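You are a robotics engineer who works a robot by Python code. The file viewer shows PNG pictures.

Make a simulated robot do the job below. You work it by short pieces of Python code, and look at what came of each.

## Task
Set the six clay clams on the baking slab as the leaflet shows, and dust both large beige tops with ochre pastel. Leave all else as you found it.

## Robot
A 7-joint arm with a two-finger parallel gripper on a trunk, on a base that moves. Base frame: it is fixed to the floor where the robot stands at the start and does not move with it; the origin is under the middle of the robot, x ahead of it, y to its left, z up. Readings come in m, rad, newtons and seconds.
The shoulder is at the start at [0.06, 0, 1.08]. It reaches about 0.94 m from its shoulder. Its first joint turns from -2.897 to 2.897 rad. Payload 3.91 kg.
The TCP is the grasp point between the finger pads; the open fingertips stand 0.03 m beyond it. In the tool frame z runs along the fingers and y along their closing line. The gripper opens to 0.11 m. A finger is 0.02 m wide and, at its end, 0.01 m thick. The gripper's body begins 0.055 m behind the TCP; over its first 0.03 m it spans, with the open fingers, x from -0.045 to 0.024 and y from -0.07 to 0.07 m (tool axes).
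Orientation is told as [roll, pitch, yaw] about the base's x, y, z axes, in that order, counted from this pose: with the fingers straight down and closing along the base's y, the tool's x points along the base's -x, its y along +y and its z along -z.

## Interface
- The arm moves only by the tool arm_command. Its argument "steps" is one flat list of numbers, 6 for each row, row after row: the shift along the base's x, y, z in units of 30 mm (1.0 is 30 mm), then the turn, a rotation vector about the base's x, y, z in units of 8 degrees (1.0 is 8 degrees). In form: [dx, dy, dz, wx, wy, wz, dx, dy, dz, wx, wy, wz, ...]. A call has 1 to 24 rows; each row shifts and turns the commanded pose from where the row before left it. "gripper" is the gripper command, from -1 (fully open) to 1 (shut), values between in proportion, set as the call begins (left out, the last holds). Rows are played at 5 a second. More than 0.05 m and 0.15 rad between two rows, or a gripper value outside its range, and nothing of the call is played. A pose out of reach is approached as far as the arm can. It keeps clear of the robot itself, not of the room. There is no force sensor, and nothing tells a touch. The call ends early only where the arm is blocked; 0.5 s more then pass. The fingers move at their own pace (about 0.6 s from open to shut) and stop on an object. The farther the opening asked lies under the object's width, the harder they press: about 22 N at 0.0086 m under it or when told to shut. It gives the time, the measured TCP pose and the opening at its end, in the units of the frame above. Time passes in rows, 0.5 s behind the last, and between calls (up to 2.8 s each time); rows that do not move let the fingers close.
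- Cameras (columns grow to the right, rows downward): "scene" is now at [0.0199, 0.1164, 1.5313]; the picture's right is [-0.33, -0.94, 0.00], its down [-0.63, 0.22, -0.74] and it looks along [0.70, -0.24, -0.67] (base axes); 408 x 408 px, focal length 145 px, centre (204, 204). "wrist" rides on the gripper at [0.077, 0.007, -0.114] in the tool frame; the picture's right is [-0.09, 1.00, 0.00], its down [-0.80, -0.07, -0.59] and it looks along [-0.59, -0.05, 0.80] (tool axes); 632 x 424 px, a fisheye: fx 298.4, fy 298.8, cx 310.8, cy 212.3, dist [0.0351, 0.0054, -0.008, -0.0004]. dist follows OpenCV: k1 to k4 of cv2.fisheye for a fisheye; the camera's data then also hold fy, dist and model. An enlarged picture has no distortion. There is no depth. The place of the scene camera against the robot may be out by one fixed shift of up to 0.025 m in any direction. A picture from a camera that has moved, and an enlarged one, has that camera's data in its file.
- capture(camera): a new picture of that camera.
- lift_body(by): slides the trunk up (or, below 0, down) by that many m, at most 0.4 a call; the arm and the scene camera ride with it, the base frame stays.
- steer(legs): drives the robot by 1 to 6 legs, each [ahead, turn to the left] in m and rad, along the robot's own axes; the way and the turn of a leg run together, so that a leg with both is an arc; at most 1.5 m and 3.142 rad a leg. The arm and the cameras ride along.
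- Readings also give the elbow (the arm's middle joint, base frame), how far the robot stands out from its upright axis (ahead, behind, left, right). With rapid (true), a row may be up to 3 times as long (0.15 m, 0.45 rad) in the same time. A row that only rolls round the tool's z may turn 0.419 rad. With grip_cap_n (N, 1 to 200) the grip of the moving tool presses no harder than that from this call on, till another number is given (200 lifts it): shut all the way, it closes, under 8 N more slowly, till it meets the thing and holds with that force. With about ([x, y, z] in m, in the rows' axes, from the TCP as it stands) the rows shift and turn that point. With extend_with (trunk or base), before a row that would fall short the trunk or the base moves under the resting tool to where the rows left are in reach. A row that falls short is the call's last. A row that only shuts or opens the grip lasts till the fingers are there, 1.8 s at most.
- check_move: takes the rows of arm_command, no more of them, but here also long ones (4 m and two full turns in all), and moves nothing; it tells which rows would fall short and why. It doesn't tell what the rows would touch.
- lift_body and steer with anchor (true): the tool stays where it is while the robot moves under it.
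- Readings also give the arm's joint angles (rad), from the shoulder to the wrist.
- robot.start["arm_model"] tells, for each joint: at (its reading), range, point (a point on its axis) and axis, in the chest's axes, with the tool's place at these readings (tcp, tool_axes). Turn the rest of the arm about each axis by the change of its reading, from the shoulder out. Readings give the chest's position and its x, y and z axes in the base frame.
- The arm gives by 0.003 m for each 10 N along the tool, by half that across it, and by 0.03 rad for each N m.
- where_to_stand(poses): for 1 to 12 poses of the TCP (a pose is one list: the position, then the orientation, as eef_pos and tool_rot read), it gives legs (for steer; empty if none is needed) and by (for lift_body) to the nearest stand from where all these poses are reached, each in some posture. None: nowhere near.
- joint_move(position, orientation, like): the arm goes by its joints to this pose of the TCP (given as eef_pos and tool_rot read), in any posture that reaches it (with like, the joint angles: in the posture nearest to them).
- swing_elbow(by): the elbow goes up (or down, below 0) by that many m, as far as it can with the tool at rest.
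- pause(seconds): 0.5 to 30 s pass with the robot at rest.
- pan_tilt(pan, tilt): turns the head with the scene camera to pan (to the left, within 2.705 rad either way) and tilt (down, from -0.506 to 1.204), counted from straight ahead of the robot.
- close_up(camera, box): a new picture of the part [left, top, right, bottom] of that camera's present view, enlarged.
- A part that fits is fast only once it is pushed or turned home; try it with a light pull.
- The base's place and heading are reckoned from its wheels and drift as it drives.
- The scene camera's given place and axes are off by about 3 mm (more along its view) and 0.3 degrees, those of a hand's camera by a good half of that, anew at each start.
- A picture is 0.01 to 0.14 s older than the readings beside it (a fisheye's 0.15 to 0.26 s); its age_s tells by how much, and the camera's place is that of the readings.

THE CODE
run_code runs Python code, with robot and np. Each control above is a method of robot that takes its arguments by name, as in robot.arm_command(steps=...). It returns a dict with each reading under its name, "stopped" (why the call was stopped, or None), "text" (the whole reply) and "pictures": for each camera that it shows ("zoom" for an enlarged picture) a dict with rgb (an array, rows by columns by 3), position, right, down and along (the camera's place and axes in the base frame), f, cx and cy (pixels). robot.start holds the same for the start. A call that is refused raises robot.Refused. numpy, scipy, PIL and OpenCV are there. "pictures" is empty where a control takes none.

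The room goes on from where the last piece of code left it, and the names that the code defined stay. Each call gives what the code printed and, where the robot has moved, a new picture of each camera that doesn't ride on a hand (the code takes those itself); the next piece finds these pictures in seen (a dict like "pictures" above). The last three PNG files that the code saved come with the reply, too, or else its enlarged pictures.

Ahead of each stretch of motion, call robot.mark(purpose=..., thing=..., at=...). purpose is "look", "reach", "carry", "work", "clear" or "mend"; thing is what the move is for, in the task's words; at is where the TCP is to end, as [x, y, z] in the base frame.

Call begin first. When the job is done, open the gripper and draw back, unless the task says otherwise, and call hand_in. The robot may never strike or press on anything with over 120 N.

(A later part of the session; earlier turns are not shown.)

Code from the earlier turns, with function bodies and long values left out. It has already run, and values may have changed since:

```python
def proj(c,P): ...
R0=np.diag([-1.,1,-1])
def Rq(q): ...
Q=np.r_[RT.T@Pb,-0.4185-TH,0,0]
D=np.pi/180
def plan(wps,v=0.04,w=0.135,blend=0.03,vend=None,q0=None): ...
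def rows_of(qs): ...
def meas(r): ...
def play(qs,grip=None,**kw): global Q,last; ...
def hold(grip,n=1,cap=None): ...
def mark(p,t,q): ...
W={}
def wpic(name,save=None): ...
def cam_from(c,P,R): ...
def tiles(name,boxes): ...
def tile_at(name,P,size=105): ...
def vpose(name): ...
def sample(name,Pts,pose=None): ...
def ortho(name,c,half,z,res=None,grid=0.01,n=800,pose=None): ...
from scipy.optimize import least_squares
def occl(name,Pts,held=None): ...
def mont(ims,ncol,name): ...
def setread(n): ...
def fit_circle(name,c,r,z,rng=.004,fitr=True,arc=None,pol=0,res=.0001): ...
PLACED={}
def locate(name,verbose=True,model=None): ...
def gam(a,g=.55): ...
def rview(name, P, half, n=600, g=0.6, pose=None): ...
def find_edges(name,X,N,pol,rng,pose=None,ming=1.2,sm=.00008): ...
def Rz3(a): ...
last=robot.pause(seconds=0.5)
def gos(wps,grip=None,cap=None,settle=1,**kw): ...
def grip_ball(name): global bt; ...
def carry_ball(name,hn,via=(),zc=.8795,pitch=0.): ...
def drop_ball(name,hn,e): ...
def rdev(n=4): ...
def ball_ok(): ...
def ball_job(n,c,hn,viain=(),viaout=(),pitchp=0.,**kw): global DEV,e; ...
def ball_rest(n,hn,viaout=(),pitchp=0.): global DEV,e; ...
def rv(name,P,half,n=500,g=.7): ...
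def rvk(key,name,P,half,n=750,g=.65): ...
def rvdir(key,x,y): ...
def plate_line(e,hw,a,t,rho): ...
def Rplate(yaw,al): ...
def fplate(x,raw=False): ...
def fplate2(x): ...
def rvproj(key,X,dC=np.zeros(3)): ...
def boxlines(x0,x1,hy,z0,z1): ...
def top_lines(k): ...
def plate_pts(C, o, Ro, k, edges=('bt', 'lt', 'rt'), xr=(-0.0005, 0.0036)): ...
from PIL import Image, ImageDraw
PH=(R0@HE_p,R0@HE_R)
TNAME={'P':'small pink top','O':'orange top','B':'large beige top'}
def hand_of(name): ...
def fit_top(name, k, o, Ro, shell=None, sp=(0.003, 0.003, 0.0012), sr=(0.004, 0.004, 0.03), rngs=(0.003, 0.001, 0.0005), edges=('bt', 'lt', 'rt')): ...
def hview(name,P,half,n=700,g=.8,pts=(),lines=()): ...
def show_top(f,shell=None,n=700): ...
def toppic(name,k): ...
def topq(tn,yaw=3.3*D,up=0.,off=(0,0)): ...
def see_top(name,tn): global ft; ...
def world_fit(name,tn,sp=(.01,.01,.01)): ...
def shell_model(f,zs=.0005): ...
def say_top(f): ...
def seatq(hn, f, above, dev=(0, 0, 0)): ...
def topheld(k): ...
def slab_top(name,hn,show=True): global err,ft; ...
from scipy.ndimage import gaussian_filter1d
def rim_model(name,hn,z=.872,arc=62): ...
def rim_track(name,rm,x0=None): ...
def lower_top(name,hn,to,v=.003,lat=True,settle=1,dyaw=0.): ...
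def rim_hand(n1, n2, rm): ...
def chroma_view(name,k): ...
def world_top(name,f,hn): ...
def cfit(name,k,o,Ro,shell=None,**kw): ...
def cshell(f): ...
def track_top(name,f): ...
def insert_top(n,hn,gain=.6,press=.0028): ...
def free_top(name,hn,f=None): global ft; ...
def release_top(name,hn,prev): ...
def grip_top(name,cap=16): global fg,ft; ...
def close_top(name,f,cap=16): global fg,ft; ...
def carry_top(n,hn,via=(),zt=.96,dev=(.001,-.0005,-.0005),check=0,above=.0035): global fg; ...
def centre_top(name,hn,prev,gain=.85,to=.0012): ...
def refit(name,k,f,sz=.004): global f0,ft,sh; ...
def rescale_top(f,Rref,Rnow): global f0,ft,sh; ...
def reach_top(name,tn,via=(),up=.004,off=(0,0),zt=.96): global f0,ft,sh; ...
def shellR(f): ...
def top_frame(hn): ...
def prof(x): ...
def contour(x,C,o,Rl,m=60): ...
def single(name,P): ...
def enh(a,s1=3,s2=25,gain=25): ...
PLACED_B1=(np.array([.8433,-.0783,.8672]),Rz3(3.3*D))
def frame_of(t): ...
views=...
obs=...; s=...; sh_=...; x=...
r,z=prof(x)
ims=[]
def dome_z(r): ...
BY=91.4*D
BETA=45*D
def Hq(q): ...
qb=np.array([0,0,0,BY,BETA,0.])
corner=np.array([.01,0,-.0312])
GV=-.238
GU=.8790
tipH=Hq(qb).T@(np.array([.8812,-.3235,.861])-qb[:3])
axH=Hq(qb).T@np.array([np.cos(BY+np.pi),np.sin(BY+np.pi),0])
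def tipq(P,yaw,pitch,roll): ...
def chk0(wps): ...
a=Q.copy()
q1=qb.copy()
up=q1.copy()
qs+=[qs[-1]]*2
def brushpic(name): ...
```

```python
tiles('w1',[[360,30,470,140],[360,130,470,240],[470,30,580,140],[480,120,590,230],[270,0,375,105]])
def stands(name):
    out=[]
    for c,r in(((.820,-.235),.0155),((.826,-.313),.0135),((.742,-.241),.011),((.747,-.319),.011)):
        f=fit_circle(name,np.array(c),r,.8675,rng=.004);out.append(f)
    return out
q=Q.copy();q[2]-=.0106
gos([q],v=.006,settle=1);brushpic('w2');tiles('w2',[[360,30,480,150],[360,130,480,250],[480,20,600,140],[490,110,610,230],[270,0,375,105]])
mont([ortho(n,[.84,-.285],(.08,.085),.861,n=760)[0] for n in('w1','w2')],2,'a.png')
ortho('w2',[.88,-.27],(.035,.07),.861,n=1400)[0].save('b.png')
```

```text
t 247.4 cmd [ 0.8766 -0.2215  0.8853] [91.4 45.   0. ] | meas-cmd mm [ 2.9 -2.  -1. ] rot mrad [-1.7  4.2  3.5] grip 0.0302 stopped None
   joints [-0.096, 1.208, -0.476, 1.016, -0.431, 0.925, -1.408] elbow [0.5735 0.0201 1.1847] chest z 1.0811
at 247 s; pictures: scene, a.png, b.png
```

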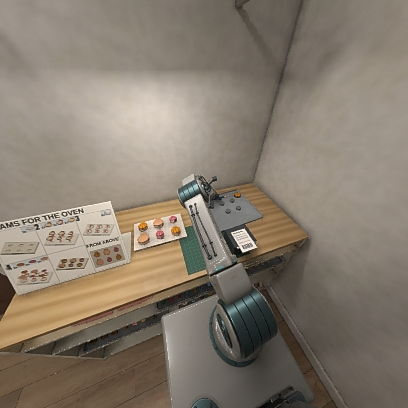

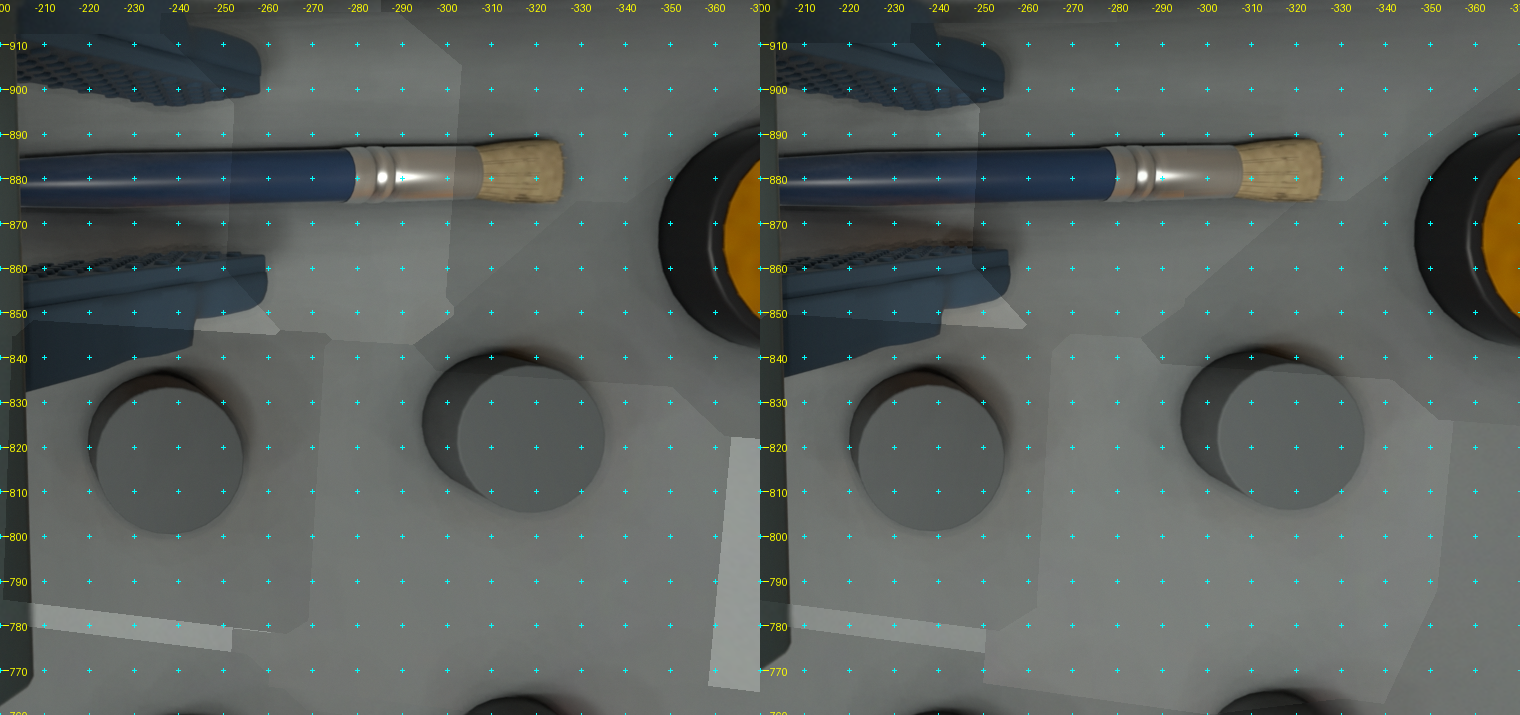

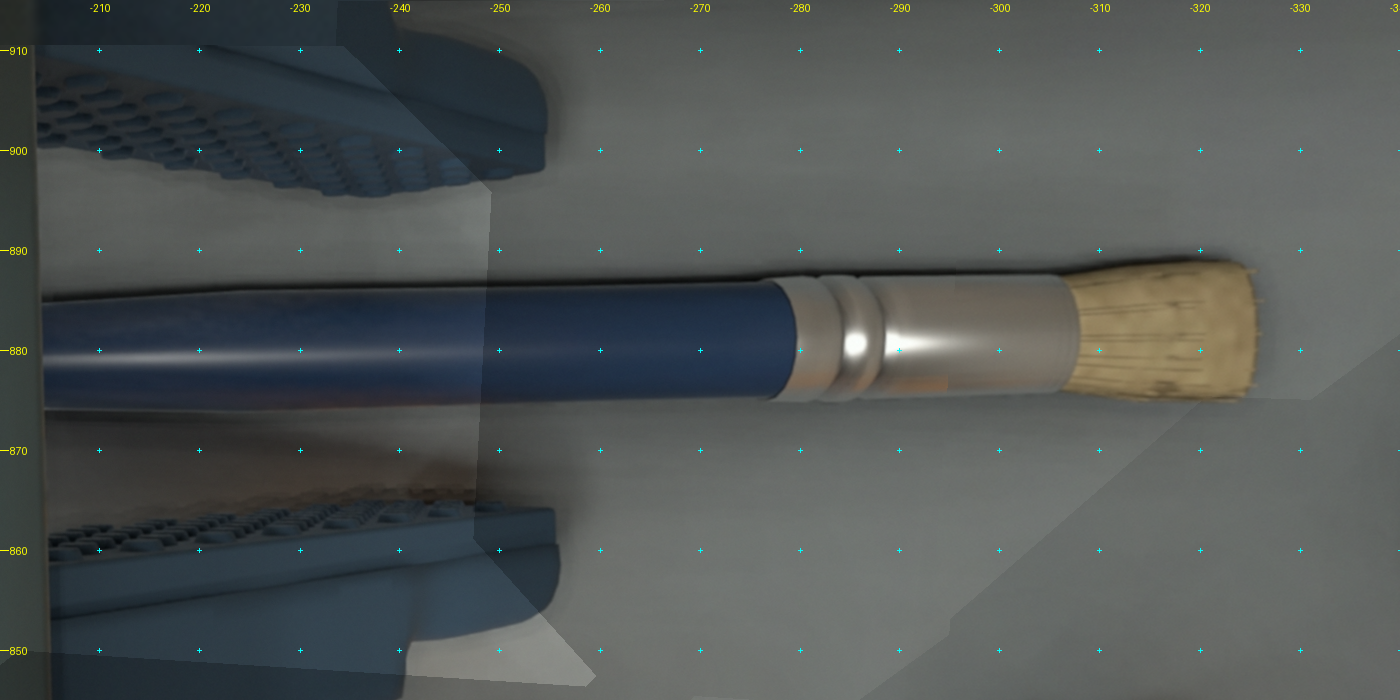

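```python
hold(0,1,cap=14);brushpic('w3');Q_brush=Q.copy();rd_brush=meas(last)
mont([ortho(n,[.88,-.28],(.025,.06),.861,n=1400)[0] for n in('w2','w3')],1,'a.png')
T,H=hand_of('w2')
tipH=H.T@(np.array([.8818,-.3253,.8605])-T);axH=H.T@np.array([np.sin(1.35*D),-np.cos(1.35*D),0.]);print(tipH,axH)
```

```text
t 248.5 cmd [ 0.8766 -0.2215  0.8853] [91.4 45.   0. ] | meas-cmd mm [ 3.2 -1.9 -1.2] rot mrad [-4.7  4.1  5.5] grip 0.0109 stopped None
   joints [-0.094, 1.21, -0.476, 1.014, -0.431, 0.925, -1.408] elbow [0.576  0.0184 1.1836] chest z 1.0811
[-0.0545  0.0007 -0.0896] [-0.7059  0.0051 -0.7083]
at 249 s; pictures: scene, a.png
```

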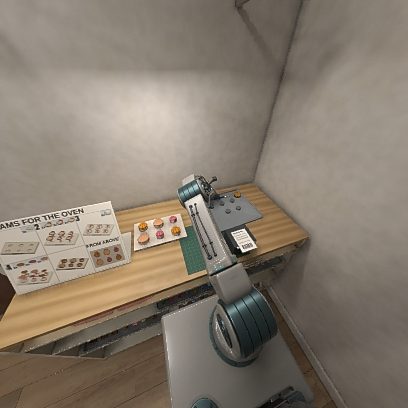

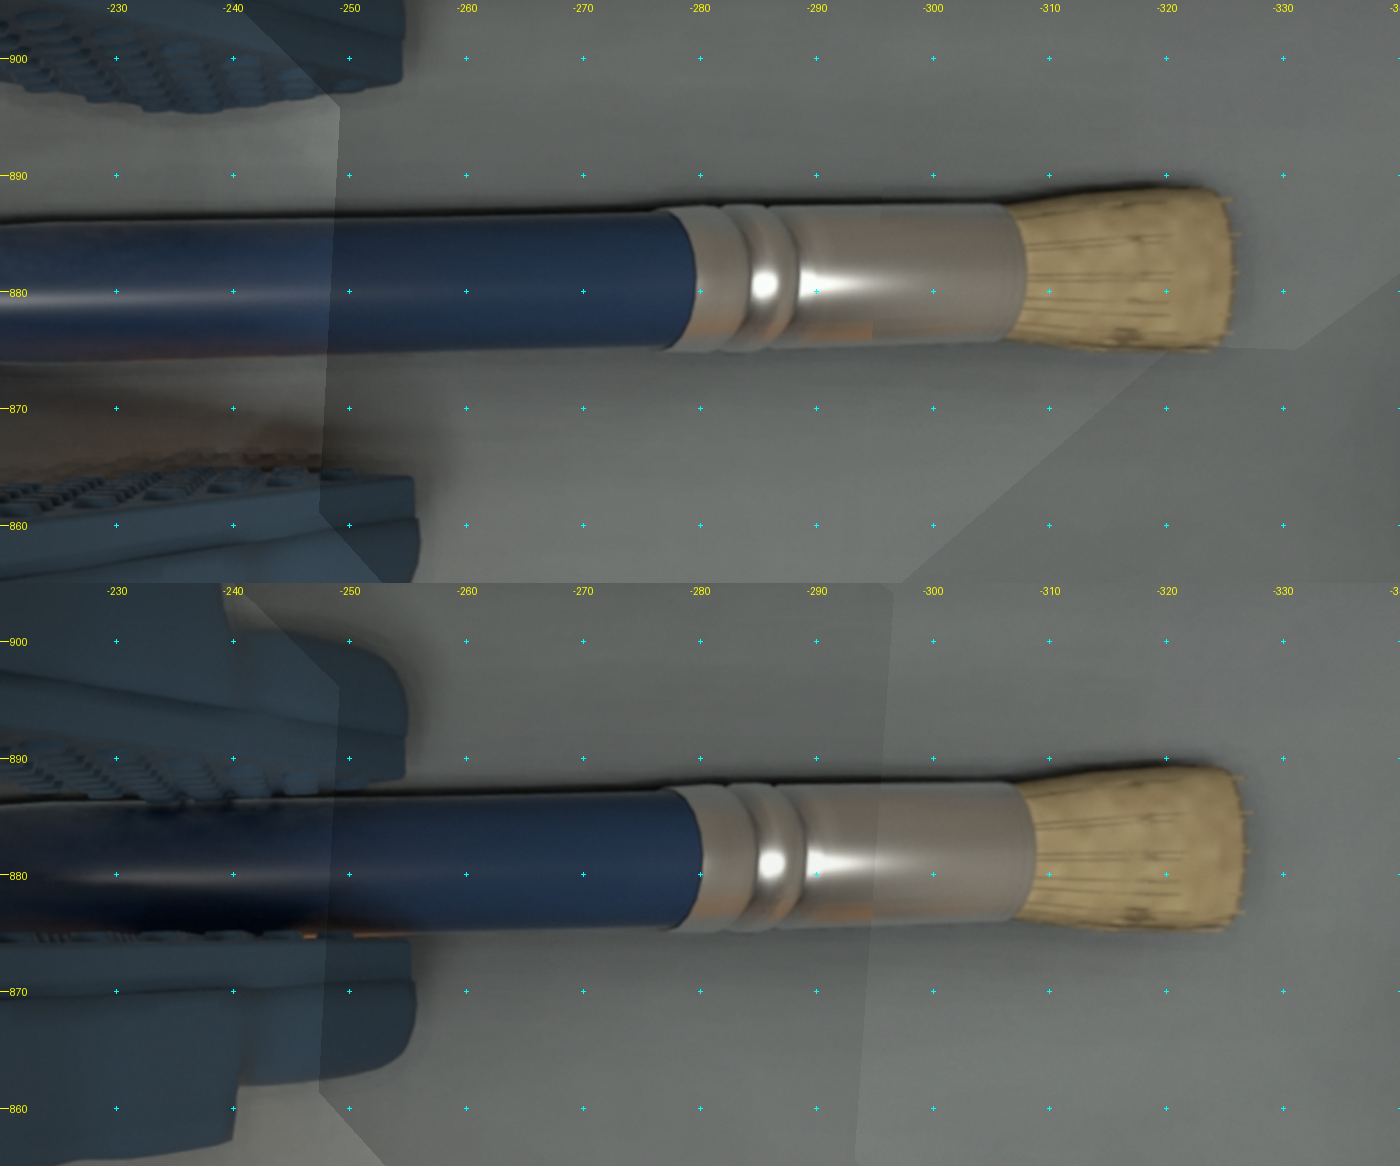

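```python
tipH=np.array([-.0545,0,-.0896]);axH=np.array([-.7071,0,-.7071]);nH=np.cross(axH,[0,1.,0]);nH*=np.sign(nH[2])
def totip(q): t=np.array(q,float).copy();t[:3]=q[:3]+Hq(q)@tipH;return t
def fromtip(t): q=np.array(t,float).copy();q[:3]=t[:3]-Hq(t)@tipH;return q
def tplan(wps,settle=1,**kw):
    qs=[fromtip(t) for t in plan(wps,q0=totip(Q),**kw)];qs+=[qs[-1]]*settle
    assert max(np.linalg.norm(a[:3]-b[:3]) for a,b in zip(qs[:-1],qs[1:]))<.0495
    return qs
def tgo(wps,settle=1,**kw): return play(tplan(wps,settle,**kw))
def bview(name,res=.0001,s0=-.055,s1=.015,hy=.016):
    s=np.arange(s0,s1,res);y=np.arange(-hy,hy,res)
    return sample(name,tipH+s[None,:,None]*axH-y[:,None,None]*np.array([0,1.,0]),PH),s,y
def bmarks(name):
    a,s,y=bview(name);m=a[np.abs(y)<.002].astype(float).mean(0)+4;out=[]
    for c,lo,hi in((np.log(m[:,0]/m[:,2]),-.052,-.038),(np.log(m[:,0]/m[:,2]),-.024,-.011)):
        g=gaussian_filter1d(c,2,order=1);k=np.where((s>lo)&(s<hi))[0];j=k[g[k].argmax()];out.append(s[j]+.0001*.5*(g[j-1]-g[j+1])/(g[j-1]-2*g[j]+g[j+1]))
    c=a[:,(s>-.051)&(s<-.048)].astype(float).mean(1)+4;c=np.log(c[:,2]/c[:,0]);g=gaussian_filter1d(c,2,order=1)
    return np.array(out+[-(y[g.argmax()]+y[g.argmin()])/2])*1e3
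for n in('w2','w3'): print(n,bmarks(n).round(2))
PAN=np.array([.868,-.378,.867]);OP=np.array([BY,-10*D,-11*D])
t0=totip(Q);wps=[t0+[0,0,.03,0,0,0],np.r_[PAN+[0,.005,.035],OP],np.r_[PAN+[-.002,.002,.013],OP]]
qs=tplan(wps,2,v=.03,w=.12,blend=.02);print(len(qs))
r=robot.check_move(steps=[float(x) for row in rows_of(qs) for x in row])['text'];print(r)
if r.startswith('every'):
    mark('carry','brush',qs[-1]);play(qs);brushpic('w4');print(bmarks('w4').round(2))
    gam(W['w4']['rgb'],.8).resize((1264,848),Image.LANCZOS).save('a.png')
    mont([gam(bview(n)[0],.8) for n in('w3','w4')]+[gam(W['w4']['tiles'][0]['rgb'],.8)],2,'b.png')
```

```text
w2 [-45.51 -17.02   0.15]
w3 [-44.9  -16.15   0.15]
14
every row is in reach
t 251.2 cmd [ 0.848  -0.338   0.9761] [ 91.4 -10.  -11. ] | meas-cmd mm [ 2.2 -3.5 -0.3] rot mrad [ 0.6 -4.9  8.9] grip 0.0108 stopped None
   joints [0.607, 1.145, 0.147, 0.621, 0.124, 1.311, -2.162] elbow [ 0.5084 -0.2004  1.2065] chest z 1.0811
[-44.97 -16.02   0.1 ]
at 251 s; pictures: scene, a.png, b.png
```

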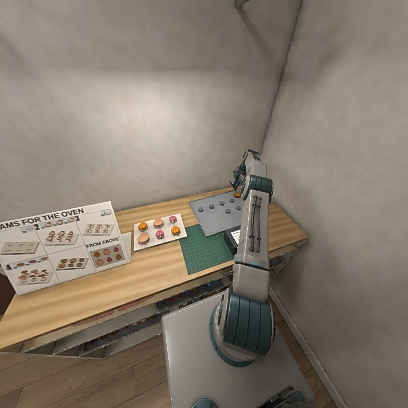

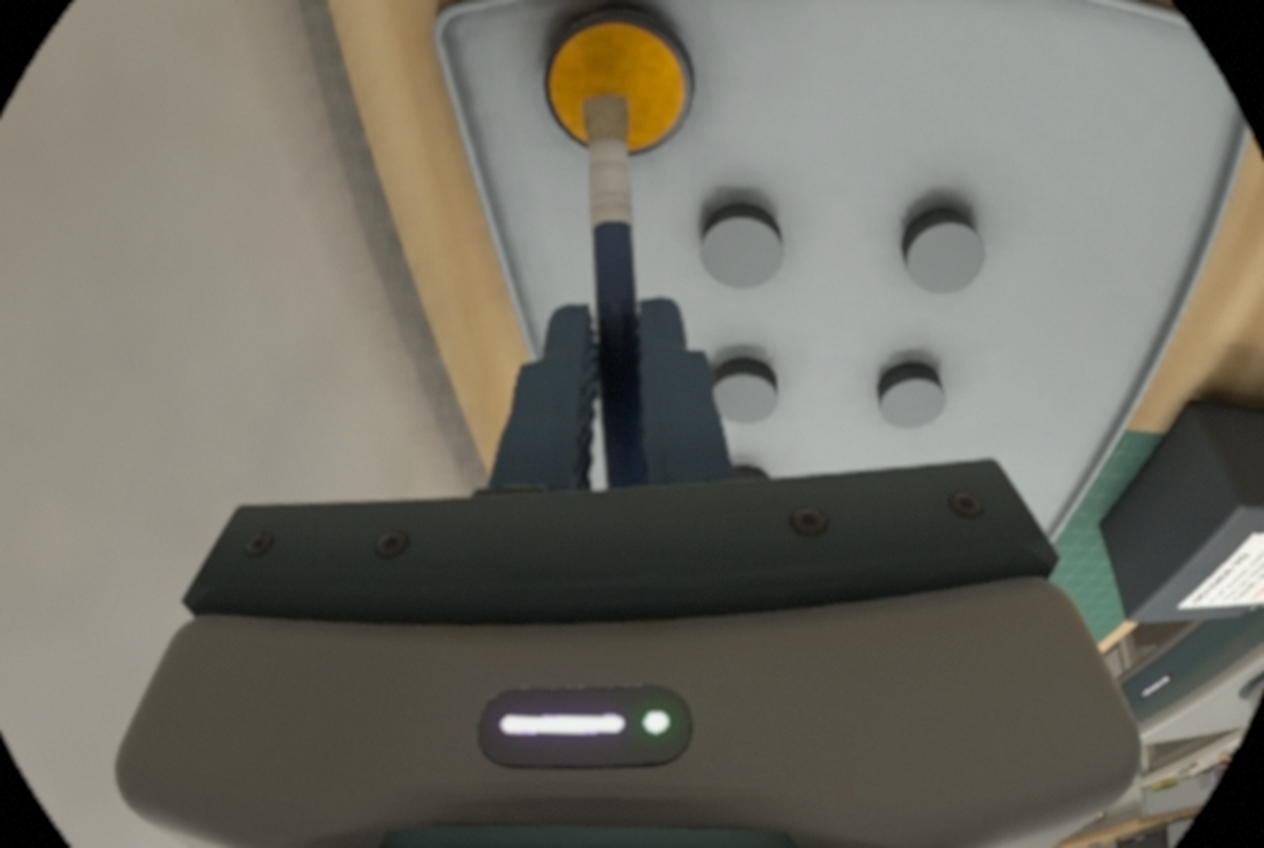

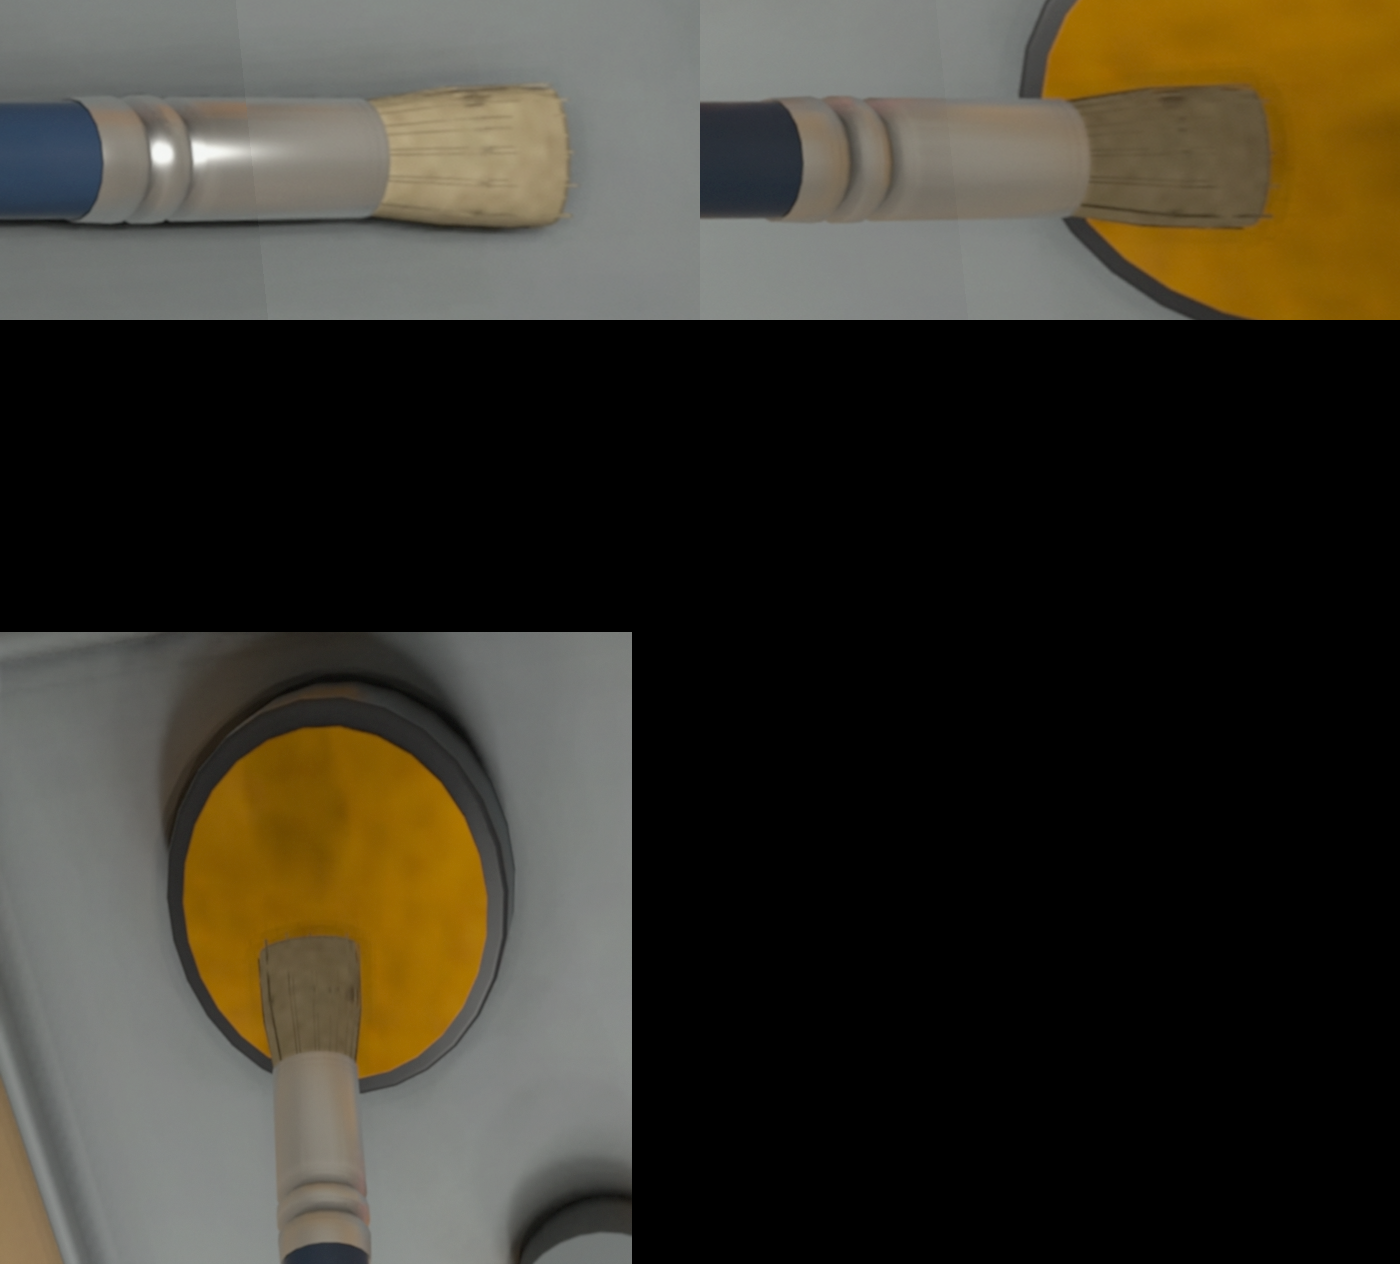

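```python
for n in('v1b','o1','w4'):
    for z in(.865,.868):
        f=fit_circle(n,PAN[:2],.023,z,arc=(120,330) if n!='w4' else (130,400));print(n,z,f['c'].round(4),round(f['r'],5))
def tip_now(name):
    T,H=hand_of(name);return T+H@tipH
print('tip',tip_now('w4').round(4),totip(Q).round(4))
```

```text
v1b 0.865 [ 0.8706 -0.3799] 0.02363
v1b 0.868 [ 0.8678 -0.3782] 0.02306
o1 0.865 [ 0.8684 -0.3791] 0.02331
o1 0.868 [ 0.8665 -0.375 ] 0.02272
w4 0.865 [ 0.8672 -0.3789] 0.02305
w4 0.868 [ 0.8666 -0.3797] 0.02271
tip [ 0.8683 -0.3791  0.8799] [ 0.866  -0.376   0.88    1.5952 -0.1745 -0.192 ]
at 251 s; pictures: none, as the robot has not moved
```

```python
t=totip(Q);t[2]-=.0135;t[0]-=.001;t[1]+=.001
mark('work','ochre pastel',fromtip(t));tgo([t],v=.006)
def panpic(name):
    brushpic(name);f=fit_circle(name,[.867,-.379],.023,.8655,arc=(130,400));print(name,'marks',bmarks(name).round(2),'tip',tip_now(name).round(4),'pan',f['c'].round(4),round(f['r'],5))
panpic('w5')
mont([gam(bview(n,res=.00005,s0=-.025,s1=.01,hy=.012)[0],.7) for n in('w4','w5')],2,'a.png')
z=robot.close_up(camera='scene',box=[222,170,262,210])['pictures']['zoom'];Image.fromarray(z['rgb']).resize((816,816),Image.LANCZOS).save('b.png')
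```

```text
t 252.3 cmd [ 0.847  -0.337   0.9626] [ 91.4 -10.  -11. ] | meas-cmd mm [ 3.1 -1.9  2. ] rot mrad [ 0.7 -6.9  9.5] grip 0.0109 stopped None
   joints [0.607, 1.145, 0.15, 0.654, 0.124, 1.276, -2.166] elbow [ 0.5095 -0.2     1.2024] chest z 1.0812
w5 marks [-44.72 -15.07   0.1 ] tip [ 0.8681 -0.3764  0.8684] pan [ 0.867  -0.3789] 0.02294
at 252 s; pictures: scene, a.png, b.png
```

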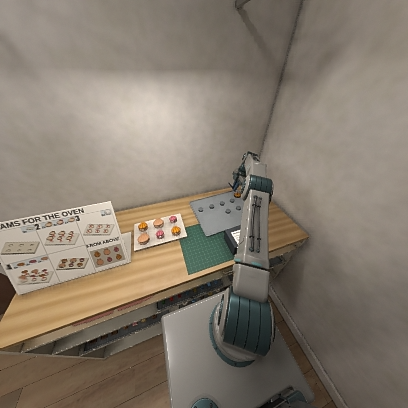

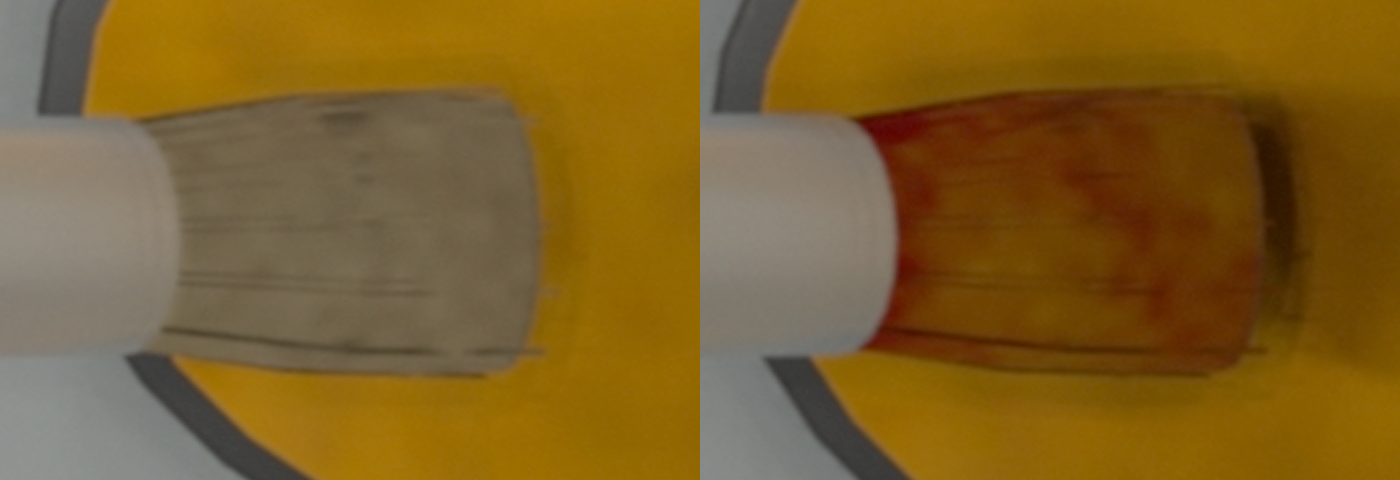

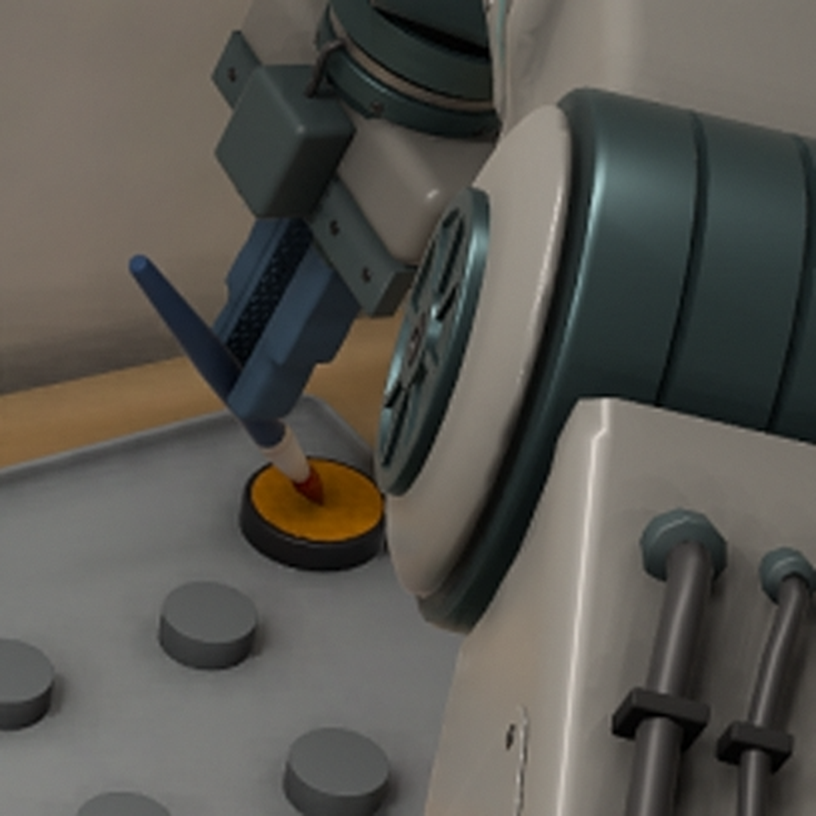

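```python
panpic('w5b')
t=totip(Q);tgo([t+[0,.009,.0005,0,0,0],t+[0,.012,.012,0,0,0]],v=.005,blend=.002,settle=1)
panpic('w6')
mont([gam(bview(n,res=.00005,s0=-.025,s1=.01,hy=.012)[0],.7) for n in('w4','w5','w5b','w6')],2,'a.png')
gam(W['w6']['tiles'][0]['rgb'],.8).save('b.png')
```

```text
w5b marks [-44.72 -15.06   0.15] tip [ 0.8681 -0.3764  0.8684] pan [ 0.867  -0.3789] 0.02294
t 254.1 cmd [ 0.847  -0.325   0.9746] [ 91.4 -10.  -11. ] | meas-cmd mm [ 2.8 -3.7 -2.2] rot mrad [ 1.6 -4.9  6.9] grip 0.0108 stopped None
   joints [0.599, 1.101, 0.15, 0.717, 0.124, 1.255, -2.152] elbow [ 0.5062 -0.1914  1.218 ] chest z 1.0811
w6 marks [-43.92 -12.1   -0.55] tip [ 0.8678 -0.3653  0.8774] pan [ 0.8673 -0.379 ] 0.0232
at 254 s; pictures: scene, a.png, b.png
```

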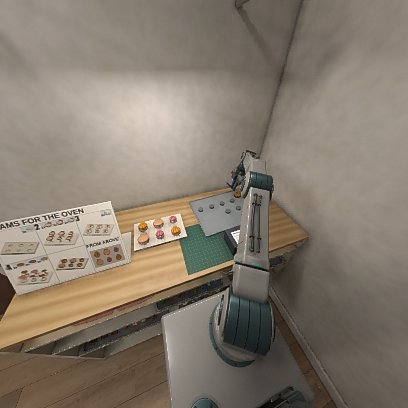

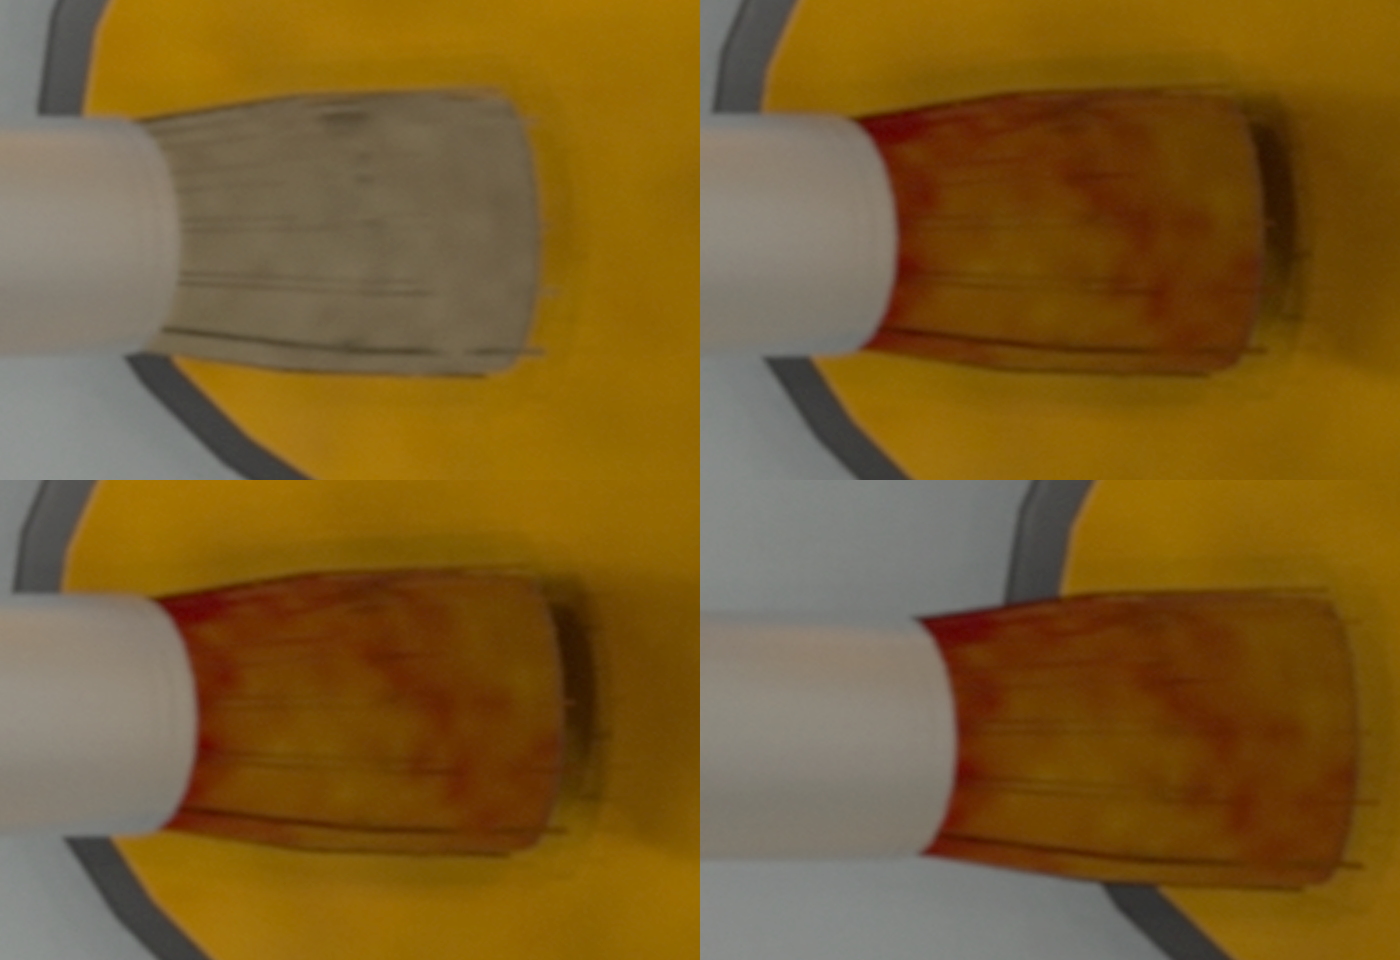

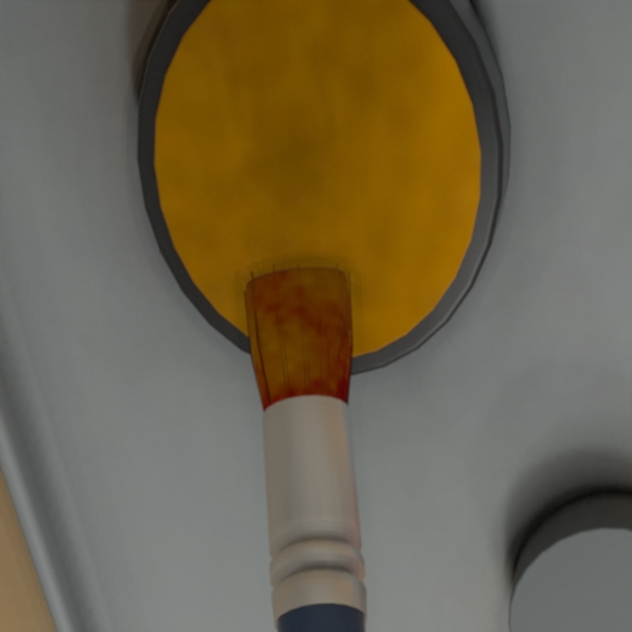

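```python
tip0=np.array([-.0545,0,-.0896]);ax0=np.array([-1,0,-1.])/2**.5;n0=np.array([-1,0,1.])/2**.5;LB=.0869;GH=tip0-LB*ax0
def bview(name,res=.0001,s0=-.055,s1=.025,hy=.016):
    s=np.arange(s0,s1,res);y=np.arange(-hy,hy,res)
    return sample(name,tip0+s[None,:,None]*ax0-y[:,None,None]*np.array([0,1.,0]),PH),s,y
def bmarks(name):
    a,s,y=bview(name,s1=.03);out=[]
    c=a[:,(s>-.052)&(s<-.049)].astype(float).mean(1)+4;c=np.log(c[:,2]/c[:,0]);g=gaussian_filter1d(c,2,order=1);y1=(y[g.argmax()]+y[g.argmin()])/2
    m=a[np.abs(y-y1)<.0015].astype(float).mean(0)+4;c=np.log(m[:,0]/m[:,2]);g=gaussian_filter1d(c,2,order=1)
    def pk(lo,hi):
        k=np.where((s>lo)&(s<hi))[0];j=k[g[k].argmax()];return s[j]+.0001*.5*(g[j-1]-g[j+1])/(g[j-1]-2*g[j]+g[j+1])
    s1=pk(-.05,-.032);e=-.0162+(s1+.0449)*3.9;s2=pk(e-.005,e+.005)
    return np.array([s1,s2,-y1])*1e3
def onplane(X):
    C=PH[0];t=((tip0-C)@n0)/((X-C)@n0);Y=C+(X-C)*t;return (Y-tip0)@ax0,Y[1]
MK=[]
for s_,h in zip(bmarks('w2')[:2]*1e-3,(.0059,.0033)):
    C=PH[0];Y=tip0+s_*ax0;X=C+(Y-C)*(((tip0-C)@n0+h)/((Y-C)@n0));MK.append(((X-GH)@ax0,h))
def bframe(d): return np.cos(d)*ax0+np.sin(d)*n0,np.cos(d)*n0-np.sin(d)*ax0
def brush_fit(name,commit=True):
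    global tipH,axH,nH,BS
    m=bmarks(name)*1e-3
    def f(x):
        a,n=bframe(x[0]);return [(onplane(GH+(s+x[1])*a+h*n)[0]-m[i])/.00005 for i,(s,h) in enumerate(MK)]+[x[1]/.0006]
    x=least_squares(f,[0,0],x_scale=[.01,.001]).x;a,n=bframe(x[0])
    y0=onplane(GH+.0365*a)[1];psi=(m[2]-.00015-y0)/.0365
    tp=GH+(LB+x[1])*a+[0,psi*LB,0];print(name,'pivot deg %.2f slide mm %.2f side %.2f'%(x[0]/D,x[1]*1e3,psi*LB*1e3),'tip',(tp*1e3).round(1))
    if commit: tipH,axH,nH,BS=tp,a,n,x
    return x
for n in('w2','w3','w4','w5','w6'): brush_fit(n);print('    world tip',tip_now(n).round(4))
print([j['range'] for j in robot.start['arm_model']['joints']] if 'joints' in robot.start['arm_model'] else robot.start['arm_model'])
def dome_pt(hn,x,y):
    # point and normal on the beige dome; x back, y left from its centre
    o,Rl=top_frame(hn);r=np.hypot(x,y);n=np.array([23*x,23*y,1.]);return o+Rl@[x-.03275,y,dome_z(r)],Rl@n/np.linalg.norm(n)
OD=np.array([0,-3*D,12*D])
for hn in('BM','FL'):
    for x,y in((-.024,0),(0,0),(.024,0),(0,.024)):
        P_,n_=dome_pt(hn,x,y);q=fromtip(np.r_[P_,OD]);print(hn,P_.round(4),n_.round(2),'TCP',q[:3].round(3),'body edge v %.3f'%((q[:3]+Hq(q)@[0,.058,.055])[1]))
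t0=totip(Q);P_,n_=dome_pt('BM',-.006,0)
wps=[t0+[0,.005,.045,0,0,0],np.r_[.78,.05,.935,OD*[0,1,.5]+[20*D,0,0]],np.r_[P_+[0,0,.032],OD],np.r_[P_+[0,0,.010],OD]]
qs=tplan(wps,2,v=.035,w=.12,blend=.03);print(len(qs))
qq=[qs[int(round(i))] for i in np.linspace(0,len(qs)-1,24)]+[fromtip(np.r_[dome_pt('BM',.026,.02)[0],OD])]
print(robot.check_move(steps=[float(x) for row in rows_of(qq) for x in row])['text'])
```

```text
w2 pivot deg 0.00 slide mm 0.00 side 0.00 tip [-54.5   0.  -89.6]
    world tip [ 0.8825 -0.3253  0.8605]
w3 pivot deg 0.53 slide mm 0.44 side 0.04 tip [-55.4   0.  -89.3]
    world tip [ 0.8828 -0.3258  0.8612]
w4 pivot deg 0.82 slide mm 0.32 side -0.18 tip [-55.6  -0.2 -88.9]
    world tip [ 0.8684 -0.3803  0.8804]
w5 pivot deg 2.10 slide mm 0.24 side -0.08 tip [-56.9  -0.1 -87.5]
    world tip [ 0.8679 -0.3791  0.87  ]
w6 pivot deg 6.00 slide mm 0.20 side -1.20 tip [-60.7  -1.2 -83. ]
    world tip [ 0.8679 -0.3726  0.8829]
{'at': [0.18169, -0.09896, -0.78156, 2.35393, -0.09233, 0.8601, -0.90024], 'range': [[-2.86234, 2.86234], [-1.46608, 2.05949], [-2.56563, 2.56563], [0.03491, 2.56563], [-2.86234, 2.86234], [-2.00713, 2.00713], [-3.00197, 3.00197]], 'point': [[0.06, 0.0, -0.1599], [0.06, 0.0, 0.0001], [0.0489, 0.002, 0.1135], [0.0445, -0.0242, 0.3809], [0.1098, -0.1122, 0.3363], [0.2218, -0.2535, 0.1811], [0.2218, -0.2536, 0.1111]], 'axis': [[0.0, 0.0, -1.0], [0.1806, 0.9835, 0.0], [-0.0972, 0.0179, 0.9951], [0.8177, 0.5715, 0.0696], [0.4707, -0.594, -0.6524], [0.7836, 0.6213, -0.0003], [-0.0002, -0.0002, -1.0]], 'slides': [False, False, False, False, False, False, False], 'tcp': [0.2218, -0.2536, -0.0239], 'tool_axes': [[-1.0, 0.0001, 0.0002], [0.0001, 1.0, -0.0002], [-0.0002, -0.0002, -1.0]]}
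BM [0.7432 0.19   0.8969] [-0.3  -0.    0.95] TCP [0.8   0.174 0.981] body edge v 0.219
BM [0.768  0.1899 0.8987] [ 0.2  -0.    0.98] TCP [0.824 0.174 0.983] body edge v 0.219
BM [0.7903 0.1899 0.8875] [ 0.65 -0.    0.76] TCP [0.847 0.174 0.972] body edge v 0.219
BM [0.7668 0.214  0.8923] [0.17 0.48 0.86] TCP [0.823 0.198 0.977] body edge v 0.243
FL [0.6594 0.2736 0.8972] [-0.3  -0.    0.95] TCP [0.716 0.258 0.982] body edge v 0.303
FL [0.6843 0.2737 0.899 ] [0.2  0.   0.98] TCP [0.741 0.258 0.983] body edge v 0.303
FL [0.7065 0.2737 0.8878] [0.65 0.   0.76] TCP [0.763 0.258 0.972] body edge v 0.303
FL [0.6829 0.2977 0.8925] [0.17 0.48 0.86] TCP [0.739 0.282 0.977] body edge v 0.327
22
every row is in reach
at 254 s; pictures: scene
```

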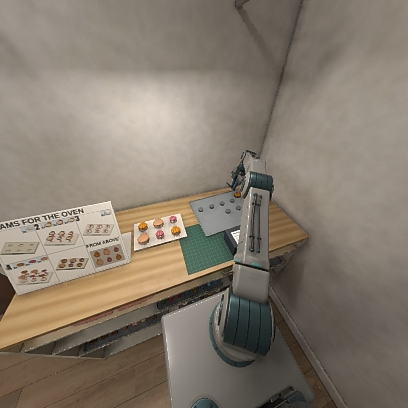

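```python
mark('carry','brush',qs[-1]);play(qs)
def dustpic(name,hn,loc=True):
    wpic(name);setread(name);W[name]['held']=((-.075,-.01,-.045),(.075,.01,.095)) if False else ((-.02,-.009,.02),(.075,.009,.092))
    tiles(name,[[245,0,365,115],[250,75,370,190]]);brush_fit(name)
    P_=dome_pt(hn,0,0)[0];tile_at(name,P_-[0,0,.006],125)
    if loc:
        tiles(name,[[x,y,x+135,y+130] for y in(0,115) for x in(10,130,360,485)]+[[250,115,385,245]]);locate(name)
    o,Rl=top_frame(hn);p=Rl.T@(tip_now(name)-o)+[.03275,0,0]
    print('   tip on dome x,y mm',(p[:2]*1e3).round(1),'above surface %.1f'%((p[2]-dome_z(np.hypot(*p[:2])))*1e3),'world',tip_now(name).round(4))
def dome_img(name,hn,n=700,half=.034,g=.8,ring=True):
    o,Rl=top_frame(hn);s=half-(np.arange(n)+.5)/n*2*half;X,Y=np.meshgrid(s,s,indexing='ij');r=np.minimum(np.hypot(X,Y),.029)
    a=sample(name,o+np.stack([X-.03275,Y,dome_z(r)],-1)@Rl.T);im=gam(a,g);d=ImageDraw.Draw(im);d.text((4,4),name+' '+hn,fill=(255,0,0))
    if ring:
        for x in np.arange(-.03,.031,.01):
            for y in np.arange(-.03,.031,.01):
                px,py=(half-y)/2/half*n,(half-x)/2/half*n;d.line([(px-2,py),(px+2,py)],fill=(0,120,255));d.line([(px,py-2),(px,py+2)],fill=(0,120,255))
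    return im
dustpic('x1','BM')
gam(W['x1']['rgb'],.8).resize((1264,848),Image.LANCZOS).save('a.png')
z=robot.close_up(camera='scene',box=[135,195,195,255])['pictures']['zoom']
mont([dome_img('x1','BM'),Image.fromarray(z['rgb']).resize((700,700),Image.LANCZOS)],2,'b.png')
```

```text
t 258.3 cmd [0.8185 0.1739 0.9939] [ 0. -3. 12.] | meas-cmd mm [ 1.2 -1.1 -0.3] rot mrad [ 2.6 -4.6  8.1] grip 0.0108 stopped None
   joints [-0.312, 0.768, -0.182, 1.312, 0.386, 1.005, -0.017] elbow [0.4864 0.0859 1.3264] chest z 1.0814
x1 pivot deg 5.73 slide mm 0.30 side -1.11 tip [-60.6  -1.1 -83.4]
x1 dev [ 2.18 -0.71  0.39  2.38 -6.48  6.75] read [ 1.6 -1.6  0.5  2.3 -4.6  7.6] sd [0.21 0.32 0.13] res mm 0.025 {'edge': 80}
   tip on dome x,y mm [-5.1 -0.7] above surface 10.0 world [0.7649 0.1892 0.9092]
at 258 s; pictures: scene, a.png, b.png
```

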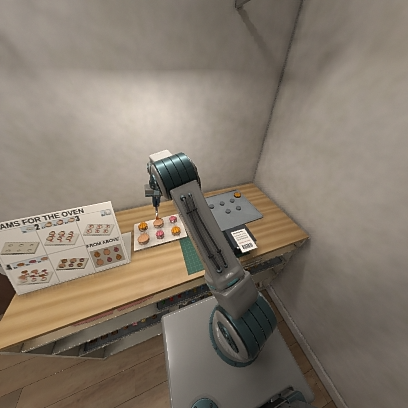

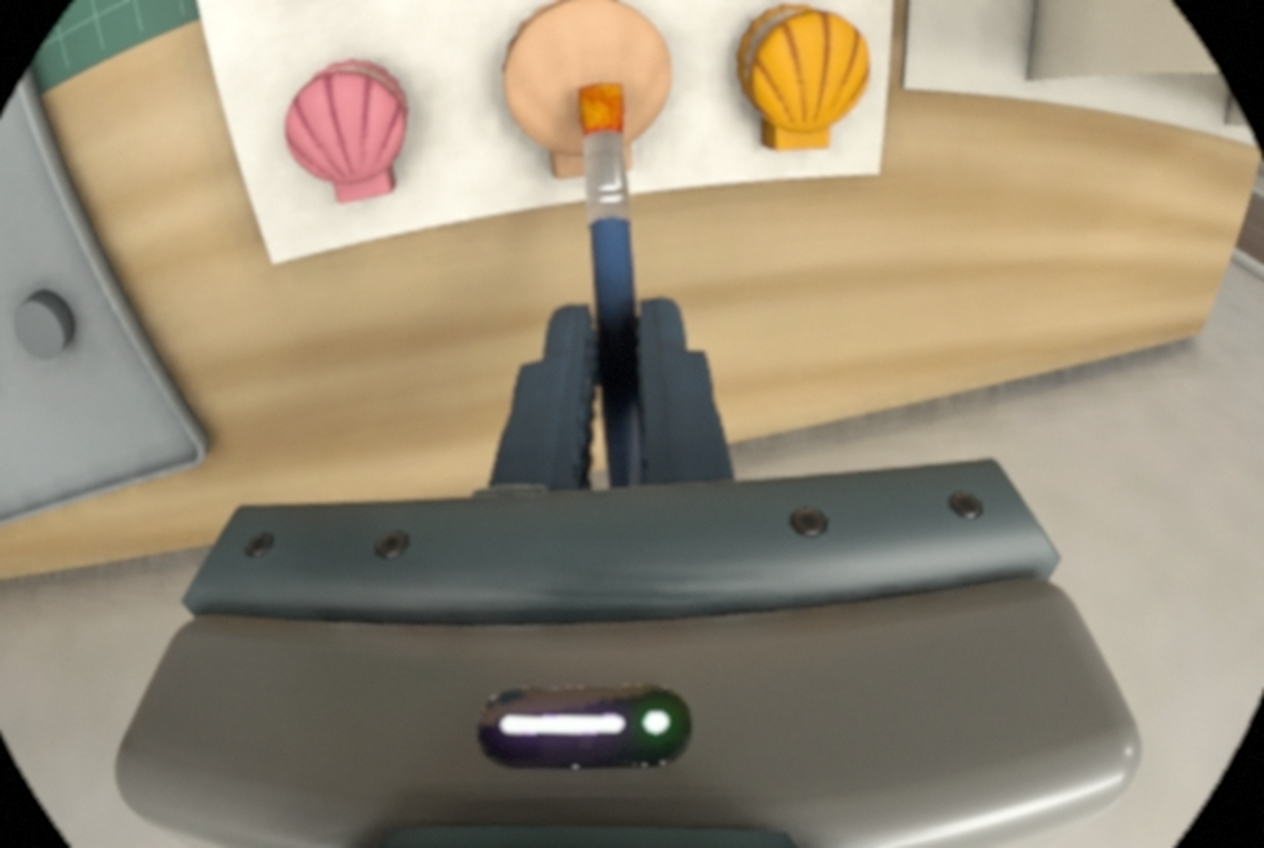

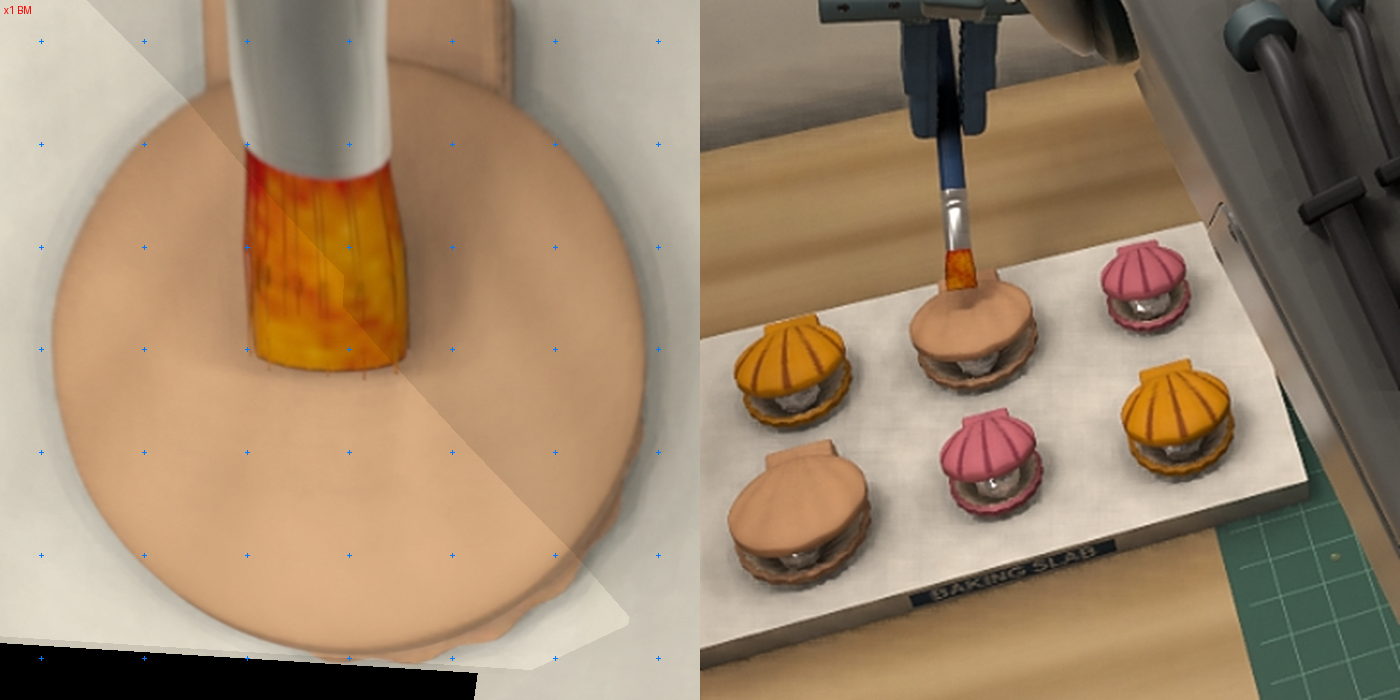

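```python
def tdev(name): return tip_now(name)-totip(W[name]['Q'])[:3]
def dpt(hn,x,y,h,dv,od=None):
    P_,n_=dome_pt(hn,x*1e-3,y*1e-3);return np.r_[P_+n_*h*1e-3-dv,OD if od is None else od]
def run_tips(ts,settle=1,**kw):
    qs=[Q.copy()]+[fromtip(t) for t in ts];qs+=[qs[-1]]*settle;return play(qs,**kw)
dv=tdev('x1');print(dv*1e3)
pts=[(-11,0,8.5),(-15,0,6.5),(-12,0,4.8),(-8,0,4),(-3,0,3.8),(2,0,3.6),(7,0,3.4),(11,0,3.2)]
ts=[dpt('BM',*p,dv) for p in pts];mark('work',TNAME['B'],fromtip(ts[-1]))
run_tips(ts,grip_cap_n=8)
dustpic('x2','BM')
z=robot.close_up(camera='scene',box=[150,205,180,235])['pictures']['zoom']
mont([dome_img('x2','BM'),Image.fromarray(z['rgb']).resize((700,700),Image.LANCZOS)],2,'b.png')
```

```text
[ 2.6183 -0.8814  0.061 ]
t 260.2 cmd [0.8335 0.1746 0.9828] [ 0. -3. 12.] | meas-cmd mm [ 1.8 -0.5 -0.7] rot mrad [ 2.6 -2.6  8.1] grip 0.0112 stopped None
   joints [-0.302, 0.824, -0.175, 1.241, 0.384, 1.021, -0.01] elbow [0.501  0.0866 1.3088] chest z 1.0814
x2 pivot deg 5.74 slide mm 0.30 side -0.87 tip [-60.6  -0.9 -83.3]
x2 dev [-0.22  0.78  0.44  2.17 -4.44  8.9 ] read [ 2.2  0.  -1.   2.4 -4.1  8.1] sd [0.22 0.33 0.14] res mm 0.024 {'edge': 75}
   tip on dome x,y mm [9.2 1.6] above surface 2.4 world [0.7773 0.1915 0.8983]
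at 260 s; pictures: scene, b.png
```

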